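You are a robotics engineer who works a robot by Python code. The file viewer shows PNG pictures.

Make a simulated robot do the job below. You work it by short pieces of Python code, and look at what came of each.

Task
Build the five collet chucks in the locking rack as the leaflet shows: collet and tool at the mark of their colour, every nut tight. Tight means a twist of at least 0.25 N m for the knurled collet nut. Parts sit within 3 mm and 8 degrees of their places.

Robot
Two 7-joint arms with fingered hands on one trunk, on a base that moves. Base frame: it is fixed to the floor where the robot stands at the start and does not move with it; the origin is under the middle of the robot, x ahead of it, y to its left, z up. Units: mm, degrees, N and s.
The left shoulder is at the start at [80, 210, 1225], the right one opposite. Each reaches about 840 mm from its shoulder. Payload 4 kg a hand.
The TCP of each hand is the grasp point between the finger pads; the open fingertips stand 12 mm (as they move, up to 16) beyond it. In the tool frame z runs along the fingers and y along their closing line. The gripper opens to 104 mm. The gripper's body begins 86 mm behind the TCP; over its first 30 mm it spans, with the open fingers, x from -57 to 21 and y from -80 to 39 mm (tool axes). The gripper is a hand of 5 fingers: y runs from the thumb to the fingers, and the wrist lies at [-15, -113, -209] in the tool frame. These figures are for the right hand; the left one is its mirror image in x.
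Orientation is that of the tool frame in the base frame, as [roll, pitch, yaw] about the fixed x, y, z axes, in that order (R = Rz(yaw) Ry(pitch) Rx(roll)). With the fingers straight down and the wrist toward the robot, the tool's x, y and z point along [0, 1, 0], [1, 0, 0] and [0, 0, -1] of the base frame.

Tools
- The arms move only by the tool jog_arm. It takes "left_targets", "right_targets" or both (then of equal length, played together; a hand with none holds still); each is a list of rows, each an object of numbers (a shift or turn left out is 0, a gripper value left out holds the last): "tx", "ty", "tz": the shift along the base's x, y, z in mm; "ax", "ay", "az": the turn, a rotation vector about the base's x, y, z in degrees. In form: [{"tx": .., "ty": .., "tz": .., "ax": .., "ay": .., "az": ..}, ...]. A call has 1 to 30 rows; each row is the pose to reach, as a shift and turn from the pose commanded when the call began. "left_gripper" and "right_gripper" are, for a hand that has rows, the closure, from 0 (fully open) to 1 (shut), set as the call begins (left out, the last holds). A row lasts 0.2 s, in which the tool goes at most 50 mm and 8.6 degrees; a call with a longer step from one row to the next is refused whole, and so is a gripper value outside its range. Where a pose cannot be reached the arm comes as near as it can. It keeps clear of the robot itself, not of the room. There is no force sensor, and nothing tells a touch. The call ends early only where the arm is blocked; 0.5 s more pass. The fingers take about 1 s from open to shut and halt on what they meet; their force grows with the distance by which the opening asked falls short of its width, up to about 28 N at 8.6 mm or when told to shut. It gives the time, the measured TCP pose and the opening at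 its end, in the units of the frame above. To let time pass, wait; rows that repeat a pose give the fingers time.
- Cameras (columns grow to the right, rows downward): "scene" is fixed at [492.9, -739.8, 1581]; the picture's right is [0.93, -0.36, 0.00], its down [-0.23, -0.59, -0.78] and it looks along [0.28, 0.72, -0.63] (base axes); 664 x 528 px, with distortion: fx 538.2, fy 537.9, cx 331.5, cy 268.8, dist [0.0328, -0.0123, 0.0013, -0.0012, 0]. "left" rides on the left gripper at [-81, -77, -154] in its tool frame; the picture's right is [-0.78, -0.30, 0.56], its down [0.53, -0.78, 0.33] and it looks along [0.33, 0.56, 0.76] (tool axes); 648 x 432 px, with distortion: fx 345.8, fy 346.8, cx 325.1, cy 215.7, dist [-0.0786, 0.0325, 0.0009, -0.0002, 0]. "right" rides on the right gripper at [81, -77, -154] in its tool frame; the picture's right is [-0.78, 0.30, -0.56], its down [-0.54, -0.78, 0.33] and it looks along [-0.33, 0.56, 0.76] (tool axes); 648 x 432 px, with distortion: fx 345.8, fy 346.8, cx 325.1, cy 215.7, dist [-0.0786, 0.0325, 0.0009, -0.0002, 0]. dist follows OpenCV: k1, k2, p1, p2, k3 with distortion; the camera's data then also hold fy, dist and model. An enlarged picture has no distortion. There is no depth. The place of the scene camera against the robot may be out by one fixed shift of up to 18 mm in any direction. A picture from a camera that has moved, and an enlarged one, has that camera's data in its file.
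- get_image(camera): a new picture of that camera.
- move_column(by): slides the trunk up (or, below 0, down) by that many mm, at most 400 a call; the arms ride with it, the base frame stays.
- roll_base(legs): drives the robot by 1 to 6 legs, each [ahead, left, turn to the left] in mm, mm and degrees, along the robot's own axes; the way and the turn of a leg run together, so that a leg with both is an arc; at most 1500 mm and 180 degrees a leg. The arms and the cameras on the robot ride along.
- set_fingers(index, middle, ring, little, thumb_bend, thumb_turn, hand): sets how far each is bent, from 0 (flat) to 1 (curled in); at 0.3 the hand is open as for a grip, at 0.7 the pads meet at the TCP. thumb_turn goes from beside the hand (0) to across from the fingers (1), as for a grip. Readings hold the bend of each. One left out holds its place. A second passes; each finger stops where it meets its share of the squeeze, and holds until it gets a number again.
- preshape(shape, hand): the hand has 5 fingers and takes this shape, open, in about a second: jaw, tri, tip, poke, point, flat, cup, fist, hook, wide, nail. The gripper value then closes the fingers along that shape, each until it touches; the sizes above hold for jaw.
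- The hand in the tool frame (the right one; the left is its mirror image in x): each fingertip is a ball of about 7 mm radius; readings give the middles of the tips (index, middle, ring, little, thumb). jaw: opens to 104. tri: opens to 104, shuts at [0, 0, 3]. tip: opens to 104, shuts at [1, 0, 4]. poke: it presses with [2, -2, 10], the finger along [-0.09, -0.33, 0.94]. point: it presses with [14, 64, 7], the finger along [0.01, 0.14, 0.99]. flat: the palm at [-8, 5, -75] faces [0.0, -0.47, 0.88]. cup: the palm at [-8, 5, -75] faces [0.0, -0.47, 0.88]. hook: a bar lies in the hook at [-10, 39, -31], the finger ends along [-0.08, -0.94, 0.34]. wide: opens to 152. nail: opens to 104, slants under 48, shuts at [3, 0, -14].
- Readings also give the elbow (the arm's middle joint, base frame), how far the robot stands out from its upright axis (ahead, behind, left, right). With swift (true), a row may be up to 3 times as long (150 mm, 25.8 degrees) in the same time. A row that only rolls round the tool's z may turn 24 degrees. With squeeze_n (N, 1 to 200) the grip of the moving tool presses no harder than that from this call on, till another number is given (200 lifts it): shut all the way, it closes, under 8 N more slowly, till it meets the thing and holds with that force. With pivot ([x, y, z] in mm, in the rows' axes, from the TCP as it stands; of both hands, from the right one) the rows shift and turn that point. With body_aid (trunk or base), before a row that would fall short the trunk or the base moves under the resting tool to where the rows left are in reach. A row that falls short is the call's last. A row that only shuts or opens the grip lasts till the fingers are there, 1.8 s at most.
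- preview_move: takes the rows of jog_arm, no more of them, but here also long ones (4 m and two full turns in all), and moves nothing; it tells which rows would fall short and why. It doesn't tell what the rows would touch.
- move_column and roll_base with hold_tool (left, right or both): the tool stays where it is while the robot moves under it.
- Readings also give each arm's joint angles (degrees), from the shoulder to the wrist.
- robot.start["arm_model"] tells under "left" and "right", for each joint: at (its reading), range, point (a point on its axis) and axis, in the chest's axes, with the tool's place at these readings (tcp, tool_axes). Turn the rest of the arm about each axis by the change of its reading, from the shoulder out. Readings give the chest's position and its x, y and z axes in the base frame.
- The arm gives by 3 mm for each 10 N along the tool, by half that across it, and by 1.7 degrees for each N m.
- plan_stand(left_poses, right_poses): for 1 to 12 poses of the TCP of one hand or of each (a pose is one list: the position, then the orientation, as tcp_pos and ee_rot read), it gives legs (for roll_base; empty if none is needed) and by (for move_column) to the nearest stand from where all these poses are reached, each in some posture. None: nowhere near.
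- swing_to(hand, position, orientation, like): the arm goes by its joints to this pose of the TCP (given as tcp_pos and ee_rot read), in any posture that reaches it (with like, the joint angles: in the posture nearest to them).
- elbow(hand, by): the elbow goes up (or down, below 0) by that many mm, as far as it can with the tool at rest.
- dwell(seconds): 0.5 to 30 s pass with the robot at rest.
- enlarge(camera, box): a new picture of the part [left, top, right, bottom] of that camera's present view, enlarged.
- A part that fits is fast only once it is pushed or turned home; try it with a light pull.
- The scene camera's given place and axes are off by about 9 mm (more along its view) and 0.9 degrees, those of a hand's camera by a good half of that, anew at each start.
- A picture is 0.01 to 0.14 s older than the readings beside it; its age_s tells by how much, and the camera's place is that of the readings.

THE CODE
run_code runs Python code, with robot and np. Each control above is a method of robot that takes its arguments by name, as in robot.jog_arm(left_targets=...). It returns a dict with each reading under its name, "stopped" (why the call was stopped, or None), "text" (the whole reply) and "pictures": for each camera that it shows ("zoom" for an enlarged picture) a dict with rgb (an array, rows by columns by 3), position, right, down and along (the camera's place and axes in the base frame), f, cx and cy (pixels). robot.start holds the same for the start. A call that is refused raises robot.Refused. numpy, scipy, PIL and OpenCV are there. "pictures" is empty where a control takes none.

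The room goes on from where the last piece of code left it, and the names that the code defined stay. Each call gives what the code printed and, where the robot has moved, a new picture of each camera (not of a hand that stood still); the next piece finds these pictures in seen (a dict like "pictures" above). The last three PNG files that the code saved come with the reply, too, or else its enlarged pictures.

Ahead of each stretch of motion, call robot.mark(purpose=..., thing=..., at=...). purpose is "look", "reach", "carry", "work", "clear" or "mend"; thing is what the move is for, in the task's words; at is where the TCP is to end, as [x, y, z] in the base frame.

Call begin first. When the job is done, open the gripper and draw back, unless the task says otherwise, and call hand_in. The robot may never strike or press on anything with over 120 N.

Request:
begin()

```text
The code runs in /workdir/runs/start0.
t: 0.0
left_tcp_pos: [496.5, 351.1, 1154.9]
left_ee_rot: [180.0, 0.1, 90.0]
left_opening: 103.9
left_shape: jaw
left_bend: [0.3, 0.3, 0.3, 0.3, 0.3, 0.97]
left_fingertips: [[-6.6, 57.8, 2.9], [11.4, 59.6, 4.2], [27.5, 60.0, 0.6], [42.9, 56.7, -18.6], [0.0, -58.9, 1.9]]
left_joint angles: [47.7, 68.1, -25.0, 97.6, 46.4, -115.5, 8.0]
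left_elbow: [257.1, 416.1, 1094.3]
right_tcp_pos: [587.3, -131.2, 1107.3]
right_ee_rot: [-179.9, 0.0, 89.9]
right_opening: 103.7
right_shape: jaw
right_bend: [0.3, 0.3, 0.3, 0.3, 0.3, 0.97]
right_fingertips: [[6.1, 58.3, 2.7], [-11.6, 59.0, 3.9], [-27.5, 59.2, 0.2], [-43.0, 56.8, -19.1], [-0.5, -59.0, 2.4]]
right_joint angles: [2.1, 60.7, -15.8, 87.6, 8.0, -110.0, 15.7]
right_elbow: [333.6, -221.8, 1063.1]
trunk travel left (down, up): [-600.0, 240.0]
robot x, y, heading: [0.3, 2.4, 0.1]
stands out: [663.0, 270.0, 485.0, 279.0]
chest position: [3.5, 1.0, 1224.8]
chest axes: [[1.0, 0.0, -0.003], [0.0, 1.0, -0.0008], [0.003, 0.0008, 1.0]]
at 0 s; pictures: scene, right, left
```

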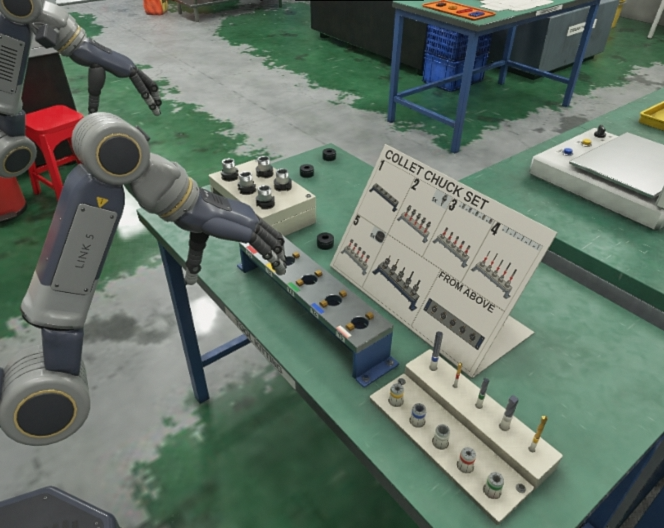

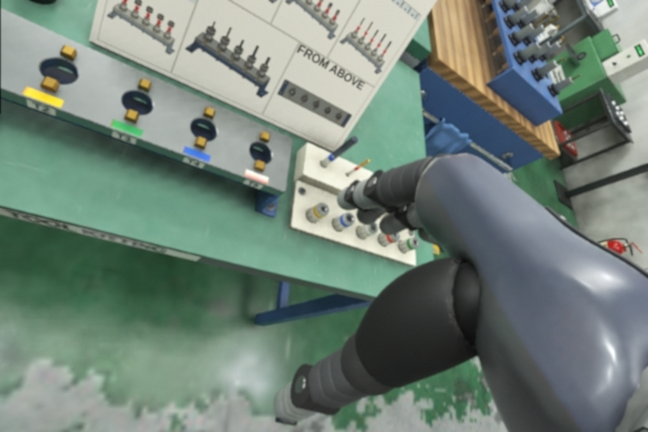

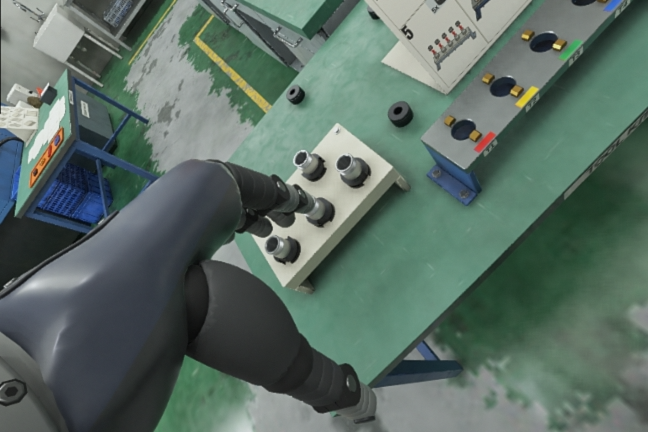

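```python
from PIL import Image
import cv2, json
print(robot.start.keys())
print(json.dumps(robot.start['arm_model'],default=lambda o:o.tolist())[:3000])
def sv(r,name):
    p=r['pictures']['zoom'] if 'pictures' in r else r
    Image.fromarray(p['rgb']).save(name); return p
z=robot.enlarge(camera='scene',box=[330,135,560,380]); p=sv(z,'a.png'); print({k:v for k,v in p.items() if k!='rgb'},p['rgb'].shape)
z=robot.enlarge(camera='scene',box=[365,140,475,230]); sv(z,'b.png')
z=robot.enlarge(camera='scene',box=[440,180,560,300]); sv(z,'c.png')
```

```text
dict_keys(['stopped', 'text', 't', 'left_tcp_pos', 'left_ee_rot', 'left_opening', 'left_shape', 'left_bend', 'left_fingertips', 'left_joint angles', 'left_elbow', 'right_tcp_pos', 'right_ee_rot', 'right_opening', 'right_shape', 'right_bend', 'right_fingertips', 'right_joint angles', 'right_elbow', 'trunk travel left (down, up)', 'robot x, y, heading', 'stands out', 'chest position', 'chest axes', 'pictures', 'arm_model'])
{"left": {"at": [47.69, 68.11, -25.05, 97.57, 46.37, -115.47, 7.99], "range": [[-107.0, 107.0], [-66.0, 124.0], [-147.0, 147.0], [2.0, 147.0], [-164.0, 164.0], [-115.0, 115.0], [-172.0, 172.0]], "point": [[76.1, 208.9, 70.5], [76.3, 209.0, 0.5], [132.7, 270.8, -32.8], [253.3, 415.7, -127.4], [282.7, 390.1, -37.5], [374.7, 364.3, 142.8], [417.1, 364.4, 87.1]], "axis": [[-0.003, -0.0008, 1.0], [0.7396, -0.6731, 0.0016], [-0.6257, -0.6866, 0.3703], [0.565, -0.7262, -0.3917], [-0.4507, 0.1261, -0.8837], [-0.1104, -0.9903, -0.085], [-0.6059, -0.0007, 0.7956]], "slides": [false, false, false, false, false, false, false], "tcp": [489.2, 349.5, -65.9], "tool_axes": [[-0.0002, 1.0, 0.0007], [1.0, 0.0002, 0.0051], [0.0051, 0.0007, -1.0]]}, "right": {"at": [2.06, 60.73, -15.85, 87.63, 8.01, -109.96, 15.72], "range":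 [[-107.0, 107.0], [-66.0, 124.0], [-147.0, 147.0], [2.0, 147.0], [-164.0, 164.0], [-115.0, 115.0], [-172.0, 172.0]], "point": [[76.1, -211.1, 70.2], [76.4, -211.0, 0.2], [154.9, -213.8, -43.6], [328.8, -225.4, -162.6], [361.0, -200.2, -73.4], [465.6, -148.4, 93.8], [508.0, -148.4, 38.1]], "axis": [[0.003, 0.0008, -1.0], [-0.036, -0.9994, -0.0009], [0.8732, -0.031, -0.4864], [0.0981, -0.9664, 0.2377], [0.5131, 0.2538, 0.82], [0.216, -0.9627, 0.1628], [0.6057, 0.0013, -0.7957]], "slides": [false, false, false, false, false, false, false], "tcp": [580.1, -133.1, -114.8], "tool_axes": [[-0.0005, 1.0, 0.0013], [1.0, 0.0005, 0.0049], [0.0049, 0.0013, -1.0]]}}
{'position': array([ 492.9, -739.8, 1581. ]), 'right': array([ 0.9318, -0.3629,  0.    ]), 'down': array([-0.2281, -0.5857, -0.7778]), 'along': array([ 0.2823,  0.7247, -0.6286]), 'f': 1151.2, 'cx': 90.0, 'cy': 285.9, 'age_s': 0.067} (524, 664, 3)
at 0 s; pictures: a.png, b.png, c.png
```

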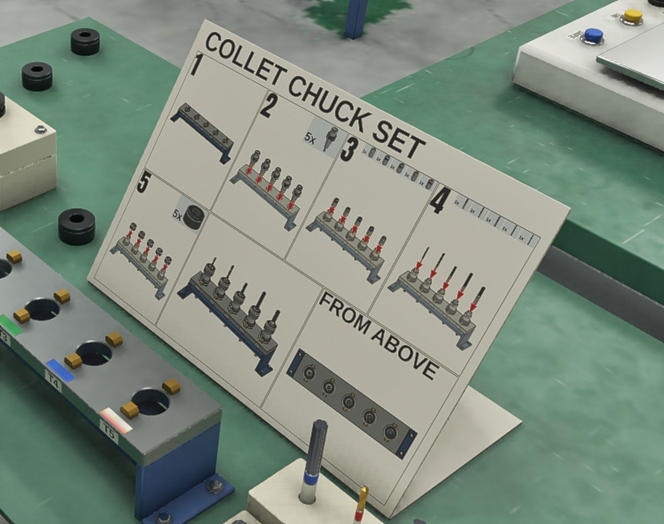

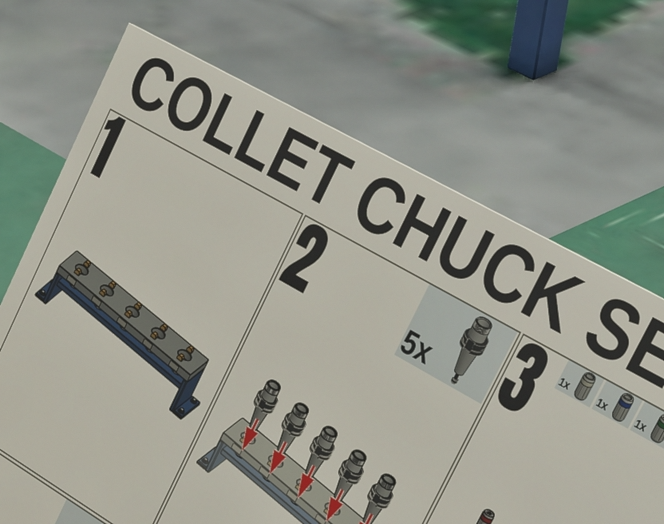

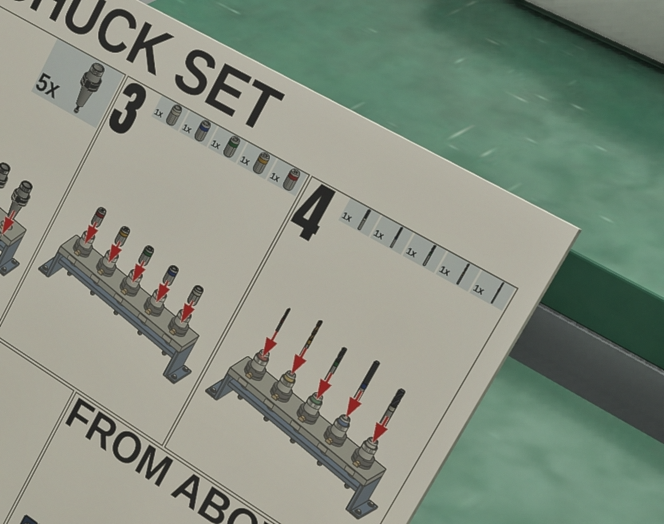

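```python
z=robot.enlarge(camera='scene',box=[335,215,445,320]); sv(z,'a.png')
z=robot.enlarge(camera='scene',box=[200,135,345,255]); sv(z,'b.png')
z=robot.enlarge(camera='scene',box=[365,320,570,525]); sv(z,'c.png')
```

```text
at 0 s; pictures: a.png, b.png, c.png
```

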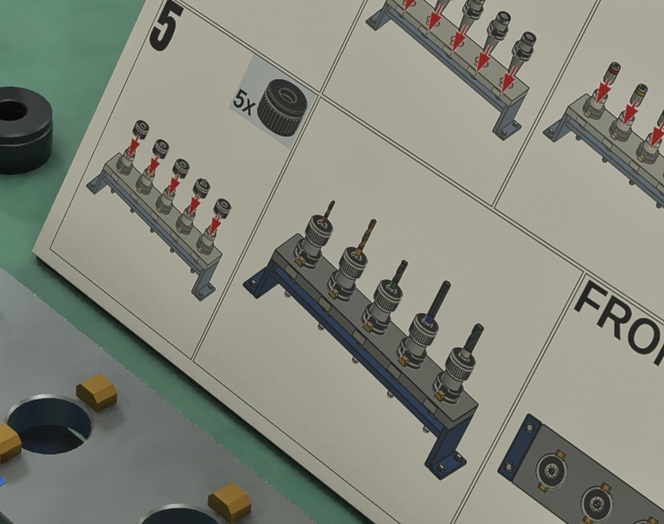

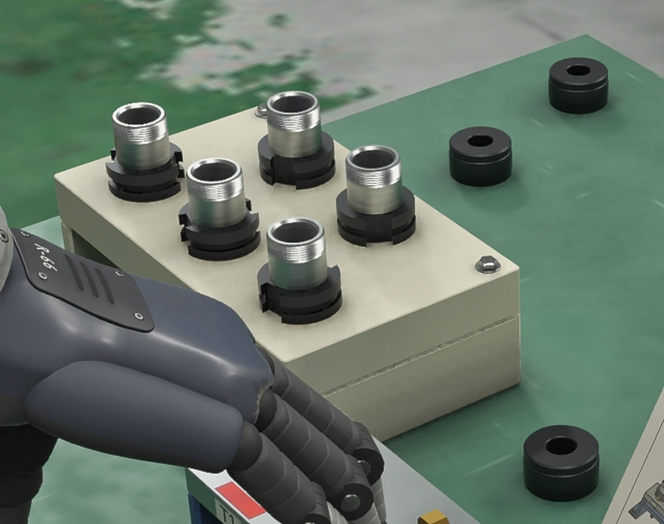

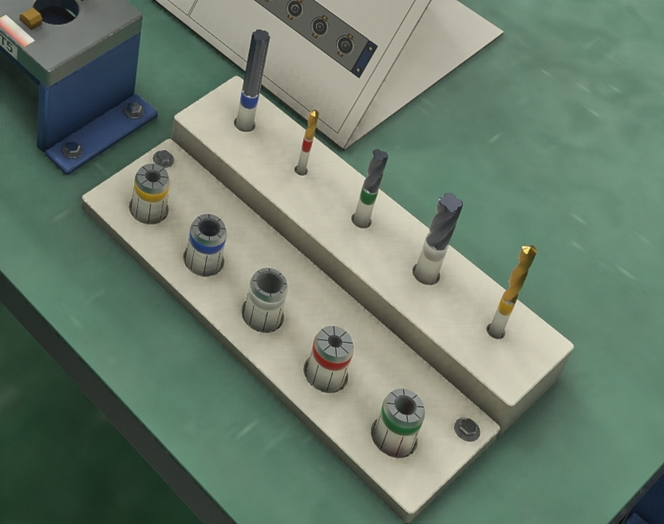

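```python
z=robot.enlarge(camera='scene',box=[230,230,400,390]); sv(z,'a.png')
z=robot.enlarge(camera='left',box=[240,110,420,300]); sv(z,'b.png')
z=robot.enlarge(camera='left',box=[410,0,648,210]); sv(z,'c.png')
```

```text
at 0 s; pictures: a.png, b.png, c.png
```

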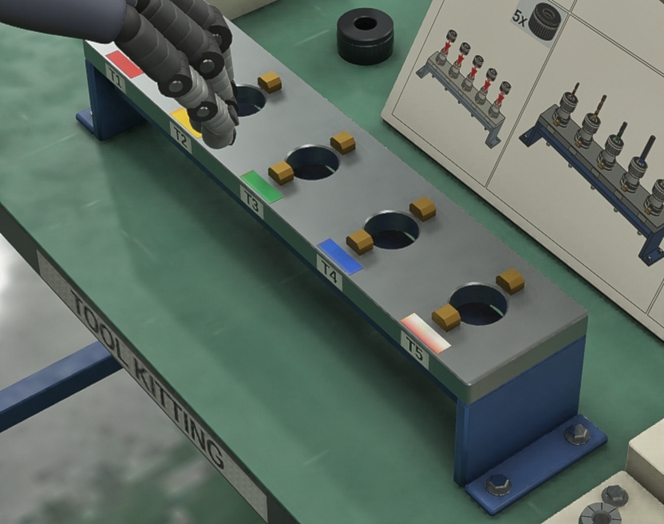

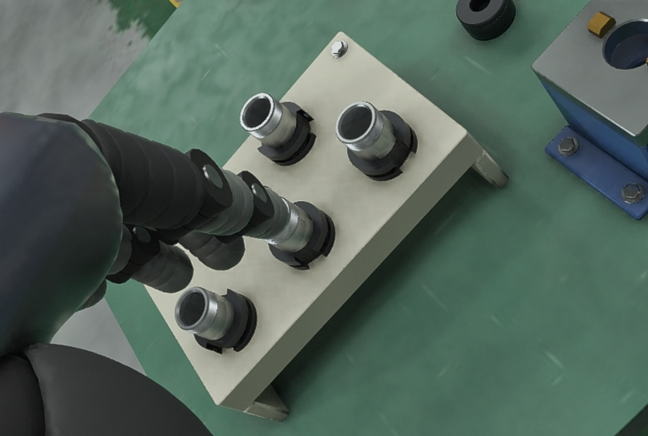

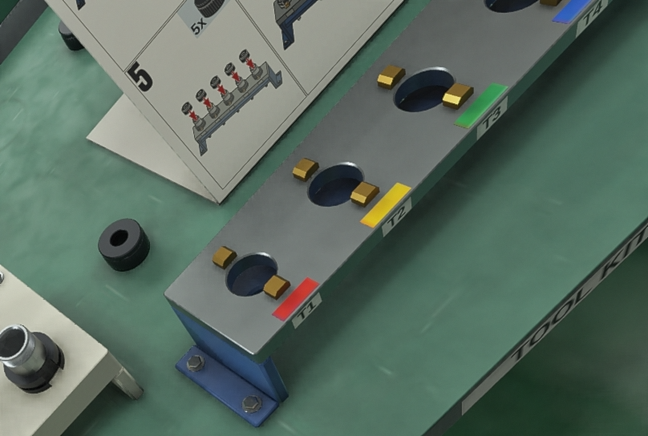

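```python
z=robot.enlarge(camera='left',box=[260,0,460,133]); sv(z,'a.png')
z=robot.enlarge(camera='right',box=[0,0,300,200]); sv(z,'b.png')
z=robot.enlarge(camera='right',box=[270,110,470,280]); sv(z,'c.png')
for k,p in robot.start['pictures'].items(): print(k,{kk:v for kk,v in p.items() if kk!='rgb'})
```

```text
scene {'position': array([ 492.9, -739.8, 1581. ]), 'right': array([ 0.9318, -0.3629,  0.    ]), 'down': array([-0.2281, -0.5857, -0.7778]), 'along': array([ 0.2823,  0.7247, -0.6286]), 'f': 538.2, 'cx': 331.5, 'cy': 268.8, 'fy': 537.9, 'dist': array([ 0.0328, -0.0123,  0.0013, -0.0012,  0.    ]), 'model': 'radial', 'age_s': 0.067}
right {'position': array([ 508.3,  -49.2, 1260. ]), 'right': array([ 0.2969, -0.7759,  0.5567]), 'down': array([-0.7771, -0.535 , -0.3313]), 'along': array([ 0.5549, -0.3343, -0.7617]), 'f': 345.8, 'cx': 325.1, 'cy': 215.7, 'fy': 346.8, 'dist': array([-0.0786,  0.0325,  0.0009, -0.0002,  0.    ]), 'model': 'radial', 'age_s': 0.022}
left {'position': array([ 420.3,  272. , 1308.8]), 'right': array([-0.2957, -0.7775, -0.555 ]), 'down': array([-0.7776,  0.5334, -0.3329]), 'along': array([ 0.5548,  0.3331, -0.7623]), 'f': 345.8, 'cx': 325.1, 'cy': 215.7, 'fy': 346.8, 'dist': array([-0.0786,  0.0325,  0.0009, -0.0002,  0.    ]), 'model': 'radial', 'age_s': 0.025}
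at 0 s; pictures: a.png, b.png, c.png
```

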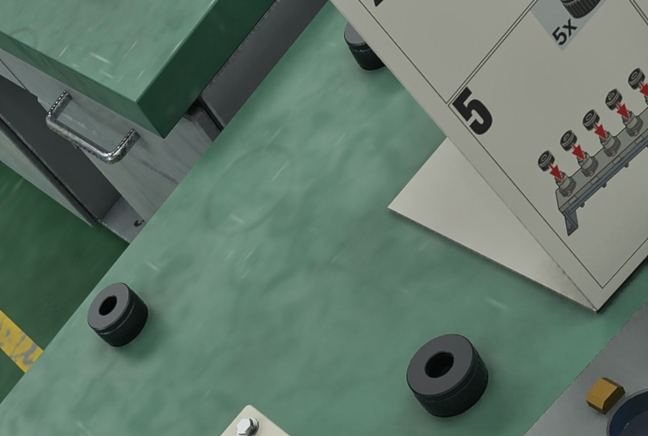

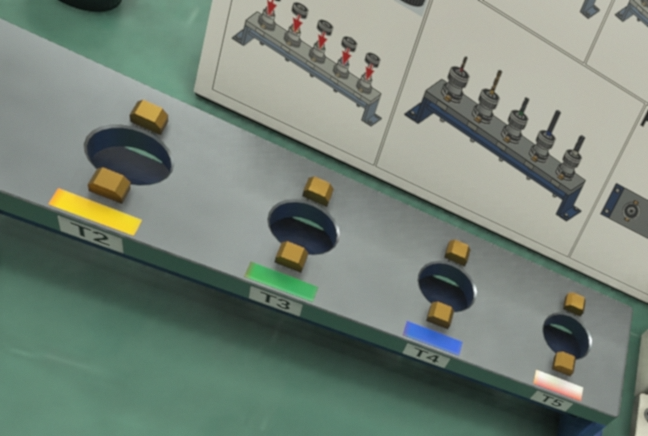

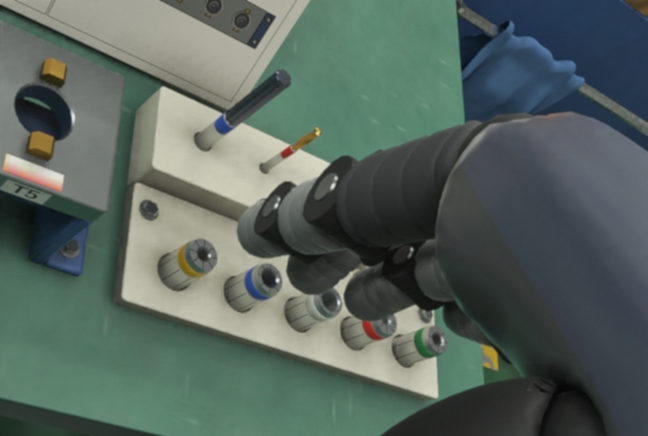

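```python
from scipy.spatial.transform import Rotation as Rot
from scipy.optimize import least_squares
np.set_printoptions(precision=2,suppress=True,linewidth=160)
def Rc(p): return np.stack([p['right'],p['down'],p['along']],1)
def ray(p,u,v):
    if 'dist' in p and p['dist'] is not None:
        K=np.array([[p['f'],0,p['cx']],[0,p.get('fy',p['f']),p['cy']],[0,0,1.]])
        x=cv2.undistortPoints(np.array([[[u,v]]],float),K,np.array(p['dist'],float))[0,0]
    else: x=[(u-p['cx'])/p['f'],(v-p['cy'])/p['f']]
    d=Rc(p)@np.array([x[0],x[1],1.]); return np.array(p['position'],float),d/np.linalg.norm(d)
def proj(p,X):
    X=np.atleast_2d(X); c=(X-p['position'])@Rc(p); x=c[:,0]/c[:,2]; y=c[:,1]/c[:,2]
    if 'dist' in p and p['dist'] is not None:
        k1,k2,p1,p2,k3=p['dist']; r2=x*x+y*y; rad=1+k1*r2+k2*r2*r2+k3*r2**3
        x,y=x*rad+2*p1*x*y+p2*(r2+2*x*x), y*rad+p1*(r2+2*y*y)+2*p2*x*y
    return np.stack([p['f']*x+p['cx'],p.get('fy',p['f'])*y+p['cy']],1)
def tri(obs):
    A=np.zeros((3,3));b=np.zeros(3);rs=[ray(*o) for o in obs]
    for o,d in rs:
        M=np.eye(3)-np.outer(d,d);A+=M;b+=M@o
    X=np.linalg.solve(A,b); return X,[round(float(np.linalg.norm(np.cross(X-o,d))),1) for o,d in rs]
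def onz(p,u,v,z):
    o,d=ray(p,u,v); return o+d*(z-o[2])/d[2]
S0=robot.start['pictures']['scene'];L0=robot.start['pictures']['left'];R0=robot.start['pictures']['right']
print('T2',tri([(L0,503,86),(R0,59,70)]))
print('T3',tri([(L0,544,42),(R0,138,102),(S0,309,280)]))
print('T4',tri([(R0,204,130),(S0,333,300)]))
print('T5',tri([(R0,261,153),(S0,359,323)]))
print('nut',tri([(L0,399,111),(S0,325.5,237)]))
print('nut',tri([(L0,294,93),(S0,329,151.5)]))
print('holder',tri([(L0,345,162),(S0,264.5,188)]))
print('holder',tri([(L0,301,158),(S0,283,171)]))
print('holder',tri([(L0,272,244),(S0,228,161)]))
print('collet y',tri([(R0,322,209),(S0,397,388)]))
print('collet g',tri([(R0,414,244),(S0,496,478)]))
print('tool b',tri([(R0,355,140),(S0,439,333)]))
print('tool r',tri([(R0,369,161),(S0,461,364)]))
```

```text
T2 (array([744.96, 139.76, 877.24]), [0.1, 0.1])
T3 (array([763.24,  62.35, 875.68]), [4.4, 5.2, 9.0])
T4 (array([780.64, -18.3 , 880.85]), [5.4, 5.4])
T5 (array([802.98, -93.93, 880.67]), [5.9, 5.9])
nut (array([874.73, 271.99, 813.64]), [5.7, 5.7])
nut (array([927.68, 398.23, 964.63]), [4.8, 4.8])
holder (array([758.02, 377.2 , 919.29]), [5.9, 5.9])
holder (array([824.38, 442.98, 918.72]), [5.5, 5.5])
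holder (array([706.6 , 539.29, 922.66]), [6.7, 6.7])
collet y (array([ 818.01, -225.37,  837.68]), [4.5, 4.5])
collet g (array([ 877.41, -427.73,  837.6 ]), [2.2, 2.2])
tool b (array([ 902.77, -200.92,  918.27]), [4.2, 4.2])
tool r (array([ 919.84, -252.45,  887.23]), [4.5, 4.5])
at 0 s; pictures: none, as the robot has not moved
```

```python
zt=793
for n,(p,u,v) in dict(a=(L0,399,111),b=(L0,294,93),c=(L0,372,9),sa=(S0,325.5,237),sb=(S0,329,151.5),sc=(S0,307,167)).items(): print(n,onz(p,u,v,813))
print('leaflet feet',onz(L0,445,95,zt),onz(L0,380,63,zt),onz(S0,331,268,zt),onz(S0,473,378,zt),onz(S0,535,332,zt))
print('leaflet top', tri([(S0,557,232),(R0,438,0)]))
print('table',onz(S0,328,140,zt),onz(S0,137,210,zt),onz(S0,420,527,zt),onz(S0,664,416,zt),onz(L0,300,70,zt),onz(L0,360,0,zt), onz(R0,440,270,zt),onz(R0,420,70,zt),onz(S0,560,265,zt))
for u,v in [(386,144),(557,232)]:
    for z in (950,975,1000,1025,1050): print(z,onz(S0,u,v,z))
z=robot.enlarge(camera='scene',box=[480,190,664,400]); sv(z,'a.png')
z=robot.enlarge(camera='scene',box=[290,120,420,230]); sv(z,'b.png')
z=robot.enlarge(camera='left',box=[200,90,330,250]); sv(z,'c.png')
```

```text
a [882.94 273.38 813.  ]
b [1139.52  450.1   813.  ]
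c [1192.68  192.17  813.  ]
sa [869.12 266.48 813.  ]
sb [1041.15  688.8   813.  ]
sc [944.47 619.16 813.  ]
leaflet feet [866.1  191.68 793.  ] [1048.2   248.84  793.  ] [846.78 171.86 793.  ] [ 974.67 -227.28  793.  ] [1157.39 -170.71  793.  ]
leaflet top (array([1114.92, -183.95, 1065.93]), [5.3, 5.3])
table [1082.09  804.32  793.  ] [452.66 591.69 793.  ] [ 750.16 -434.59  793.  ] [1235.58 -415.89  793.  ] [1228.6   416.98  793.  ] [1289.3   195.95  793.  ] [ 904.24 -555.    793.  ] [1485.87 -373.5   793.  ] [1350.56  -11.84  793.  ]
950 [1097.44  419.67  950.  ]
975 [1073.49  373.73  975.  ]
1000 [1049.54  327.8  1000.  ]
1025 [1025.58  281.86 1025.  ]
1050 [1001.63  235.92 1050.  ]
950 [1246.06  -67.33  950.  ]
975 [1216.22  -93.97  975.  ]
1000 [1186.38 -120.61 1000.  ]
1025 [1156.54 -147.26 1025.  ]
1050 [1126.7 -173.9 1050. ]
at 0 s; pictures: a.png, b.png, c.png
```

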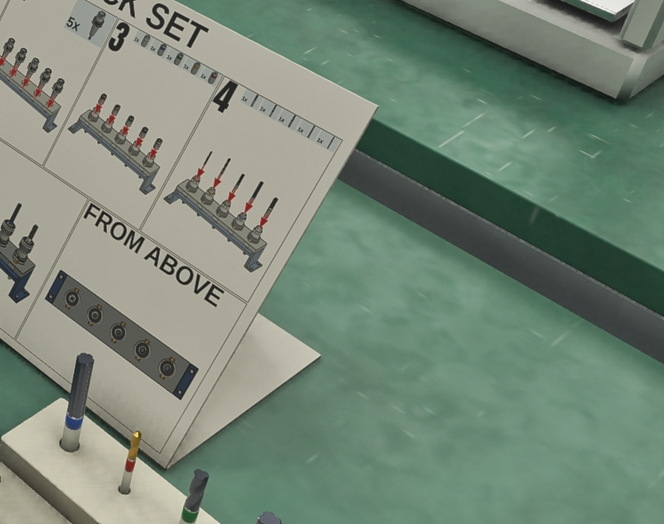

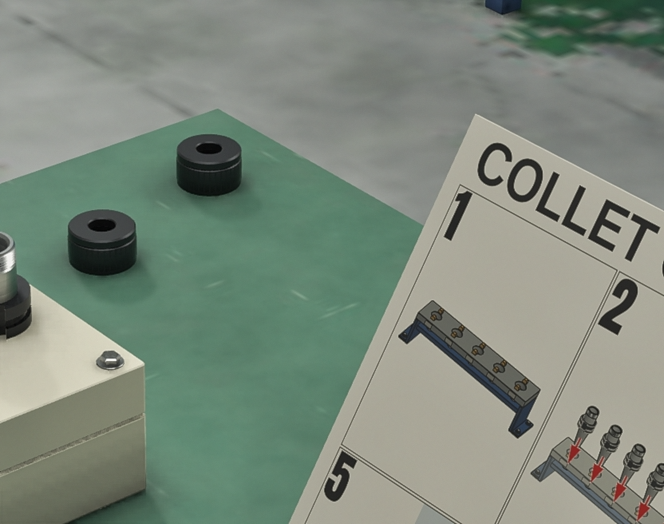

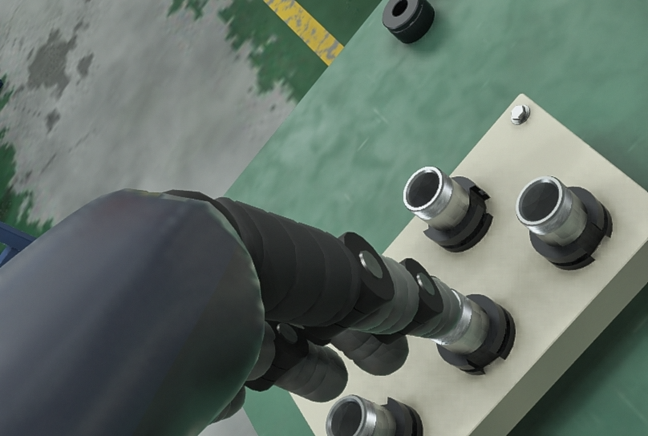

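```python
import time, os, pickle
print(os.cpu_count())
t=time.time(); z=robot.enlarge(camera='left',box=[0,0,162,108]); print(time.time()-t); print({k:v for k,v in z.items() if k not in('pictures',)}); p=z['pictures']['zoom']; print({k:v for k,v in p.items() if k!='rgb'},p['rgb'].shape)
z=robot.enlarge(camera='left',box=[162,108,324,216]);p=z['pictures']['zoom']; print({k:v for k,v in p.items() if k!='rgb'},p['rgb'].shape)
z=robot.enlarge(camera='left',box=[486,324,648,432]);p=z['pictures']['zoom']; print({k:v for k,v in p.items() if k!='rgb'},p['rgb'].shape)
z=robot.enlarge(camera='scene',box=[0,0,166,132]);p=z['pictures']['zoom']; print({k:v for k,v in p.items() if k!='rgb'},p['rgb'].shape)
z=robot.get_image(camera='left'); print({k:v for k,v in z.items() if k not in('pictures',)})
print([m for m in dir(robot) if not m.startswith('_')])
```

```text
2
1.711348056793213
{'stopped': None, 'text': '3.72 times; it has an f, cx and cy of its own', '3.72 times; it has an f, cx and cy of its own': ''}
{'position': array([ 420.3,  272. , 1308.8]), 'right': array([-0.3 , -0.78, -0.56]), 'down': array([-0.78,  0.53, -0.33]), 'along': array([ 0.55,  0.33, -0.76]), 'f': 1286.7, 'cx': 1268.9, 'cy': 843.4, 'age_s': 0.025} (436, 648, 3)
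{'position': array([ 420.3,  272. , 1308.8]), 'right': array([-0.3 , -0.78, -0.56]), 'down': array([-0.78,  0.53, -0.33]), 'along': array([ 0.55,  0.33, -0.76]), 'f': 1351.6, 'cx': 652.2, 'cy': 432.3, 'age_s': 0.025} (436, 648, 3)
{'position': array([ 420.3,  272. , 1308.8]), 'right': array([-0.3 , -0.78, -0.56]), 'down': array([-0.78,  0.53, -0.33]), 'along': array([ 0.55,  0.33, -0.76]), 'f': 1284.9, 'cx': -611.4, 'cy': -406.0, 'age_s': 0.025} (436, 648, 3)
{'position': array([ 492.9, -739.8, 1581. ]), 'right': array([ 0.93, -0.36,  0.  ]), 'down': array([-0.23, -0.59, -0.78]), 'along': array([ 0.28,  0.72, -0.63]), 'f': 2145.2, 'cx': 1310.1, 'cy': 1063.3, 'age_s': 0.067} (524, 664, 3)
{'stopped': None, 'text': 'taken', 'taken': ''}
['Refused', 'start']
at 0 s; pictures: 018_zoom.png, 019_zoom.png, 020_zoom.png
```

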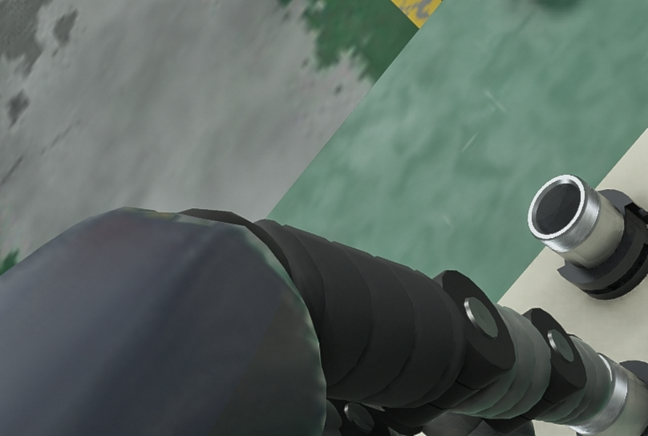

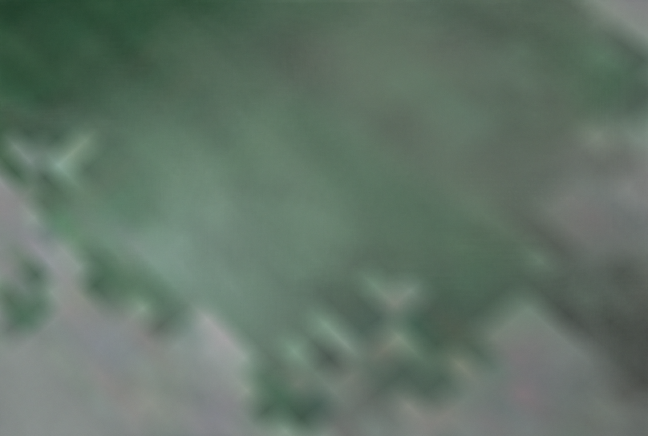

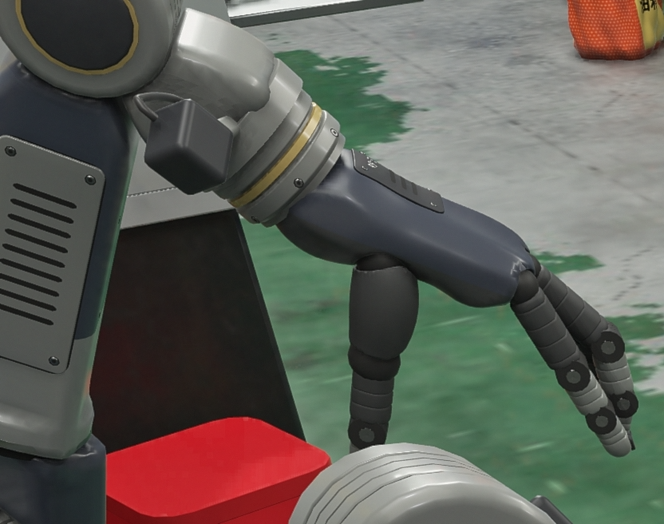

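```python
SIZE={'scene':(664,528),'left':(648,432),'right':(648,432)}
state=dict(robot.start)
def Rrpy(r): return Rot.from_euler('xyz',r,degrees=True).as_matrix()
def tcp(h): return np.array(state[h+'_tcp_pos'],float),Rrpy(state[h+'_ee_rot'])
shots=[]
def shoot(cam,box=None,zoom=4.0,tag=''):
    W,H=SIZE[cam]
    if box is None: box=[0,0,W,H]
    box=[max(0,box[0]),max(0,box[1]),min(W,box[2]),min(H,box[3])]
    tw,th=W/zoom,H/zoom
    nx=max(1,int(np.ceil((box[2]-box[0]-2)/(tw-2)-1e-6)));ny=max(1,int(np.ceil((box[3]-box[1]-2)/(th-2)-1e-6)))
    xs=np.linspace(box[0],box[2]-tw,nx) if nx>1 else [np.clip((box[0]+box[2]-tw)/2,0,W-tw)]
    ys=np.linspace(box[1],box[3]-th,ny) if ny>1 else [np.clip((box[1]+box[3]-th)/2,0,H-th)]
    tiles=[robot.enlarge(camera=cam,box=[int(round(x)),int(round(y)),min(W,int(round(x+tw))),min(H,int(round(y+th)))])['pictures']['zoom'] for y in ys for x in xs]
    F=max(t['f'] for t in tiles)
    x0=min(-t['cx']/t['f'] for t in tiles);x1=max((t['rgb'].shape[1]-1-t['cx'])/t['f'] for t in tiles)
    y0=min(-t['cy']/t['f'] for t in tiles);y1=max((t['rgb'].shape[0]-1-t['cy'])/t['f'] for t in tiles)
    w,h=int((x1-x0)*F)+1,int((y1-y0)*F)+1; cx,cy=-x0*F,-y0*F
    acc=np.zeros((h,w,3),np.float32);ws=np.zeros((h,w),np.float32)
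    for t in tiles:
        s=F/t['f'];M=np.array([[s,0,cx-s*t['cx']],[0,s,cy-s*t['cy']]])
        hh,ww=t['rgb'].shape[:2]; wy=np.minimum(np.arange(hh)+.5,hh-.5-np.arange(hh)); wx=np.minimum(np.arange(ww)+.5,ww-.5-np.arange(ww))
        wt=cv2.warpAffine(np.minimum(wy[:,None],wx[None]).astype(np.float32),M,(w,h))
        acc+=cv2.warpAffine(t['rgb'].astype(np.float32),M,(w,h),flags=cv2.INTER_CUBIC,borderMode=cv2.BORDER_REPLICATE)*wt[...,None];ws+=wt
    img=np.clip(acc/np.maximum(ws,1e-6)[...,None],0,255).astype(np.uint8)
    t=tiles[0]; U,_,Vt=np.linalg.svd(Rc(t))
    s=dict(id=len(shots),cam=cam,tag=tag,img=img,valid=ws>1e-3,f=F,cx=cx,cy=cy,p0=np.array(t['position'],float),R0=U@Vt,t=state.get('t'))
    s['p'],s['R']=s['p0'].copy(),s['R0'].copy()
    if cam!='scene': s['tp'],s['tR']=tcp(cam)
    shots.append(s); return s
def pj(s,X):
    c=(np.asarray(X,float)-s['p'])@s['R']; return np.stack([s['f']*c[...,0]/c[...,2]+s['cx'],s['f']*c[...,1]/c[...,2]+s['cy']],-1)
def ry(s,u,v):
    d=s['R']@np.array([(u-s['cx'])/s['f'],(v-s['cy'])/s['f'],1.]);return s['p'],d/np.linalg.norm(d)
def hit(s,u,v,z,nrm=(0,0,1)):
    o,d=ry(s,u,v);nrm=np.array(nrm,float);return o+d*(z-o@nrm)/(d@nrm)
def tri2(obs):
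    A=np.zeros((3,3));b=np.zeros(3);rs=[ry(*o) for o in obs]
    for o,d in rs:
        M=np.eye(3)-np.outer(d,d);A+=M;b+=M@o
    X=np.linalg.solve(A,b); return X,[round(float(np.linalg.norm(np.cross(X-o,d))),2) for o,d in rs]
t=time.time()
s0=shoot('scene',[195,130,575,528],5,'start'); s1=shoot('left',[235,0,648,310],4,'start'); s2=shoot('right',[0,0,450,280],4,'start')
print(time.time()-t,[s['img'].shape for s in shots])
for s,n in zip(shots,'abc'): Image.fromarray(s['img']).save(n+'.png')
```

```text
43.1262686252594 [(1982, 1906, 3), (1298, 1717, 3), (1171, 1867, 3)]
at 0 s; pictures: a.png, b.png, c.png
```

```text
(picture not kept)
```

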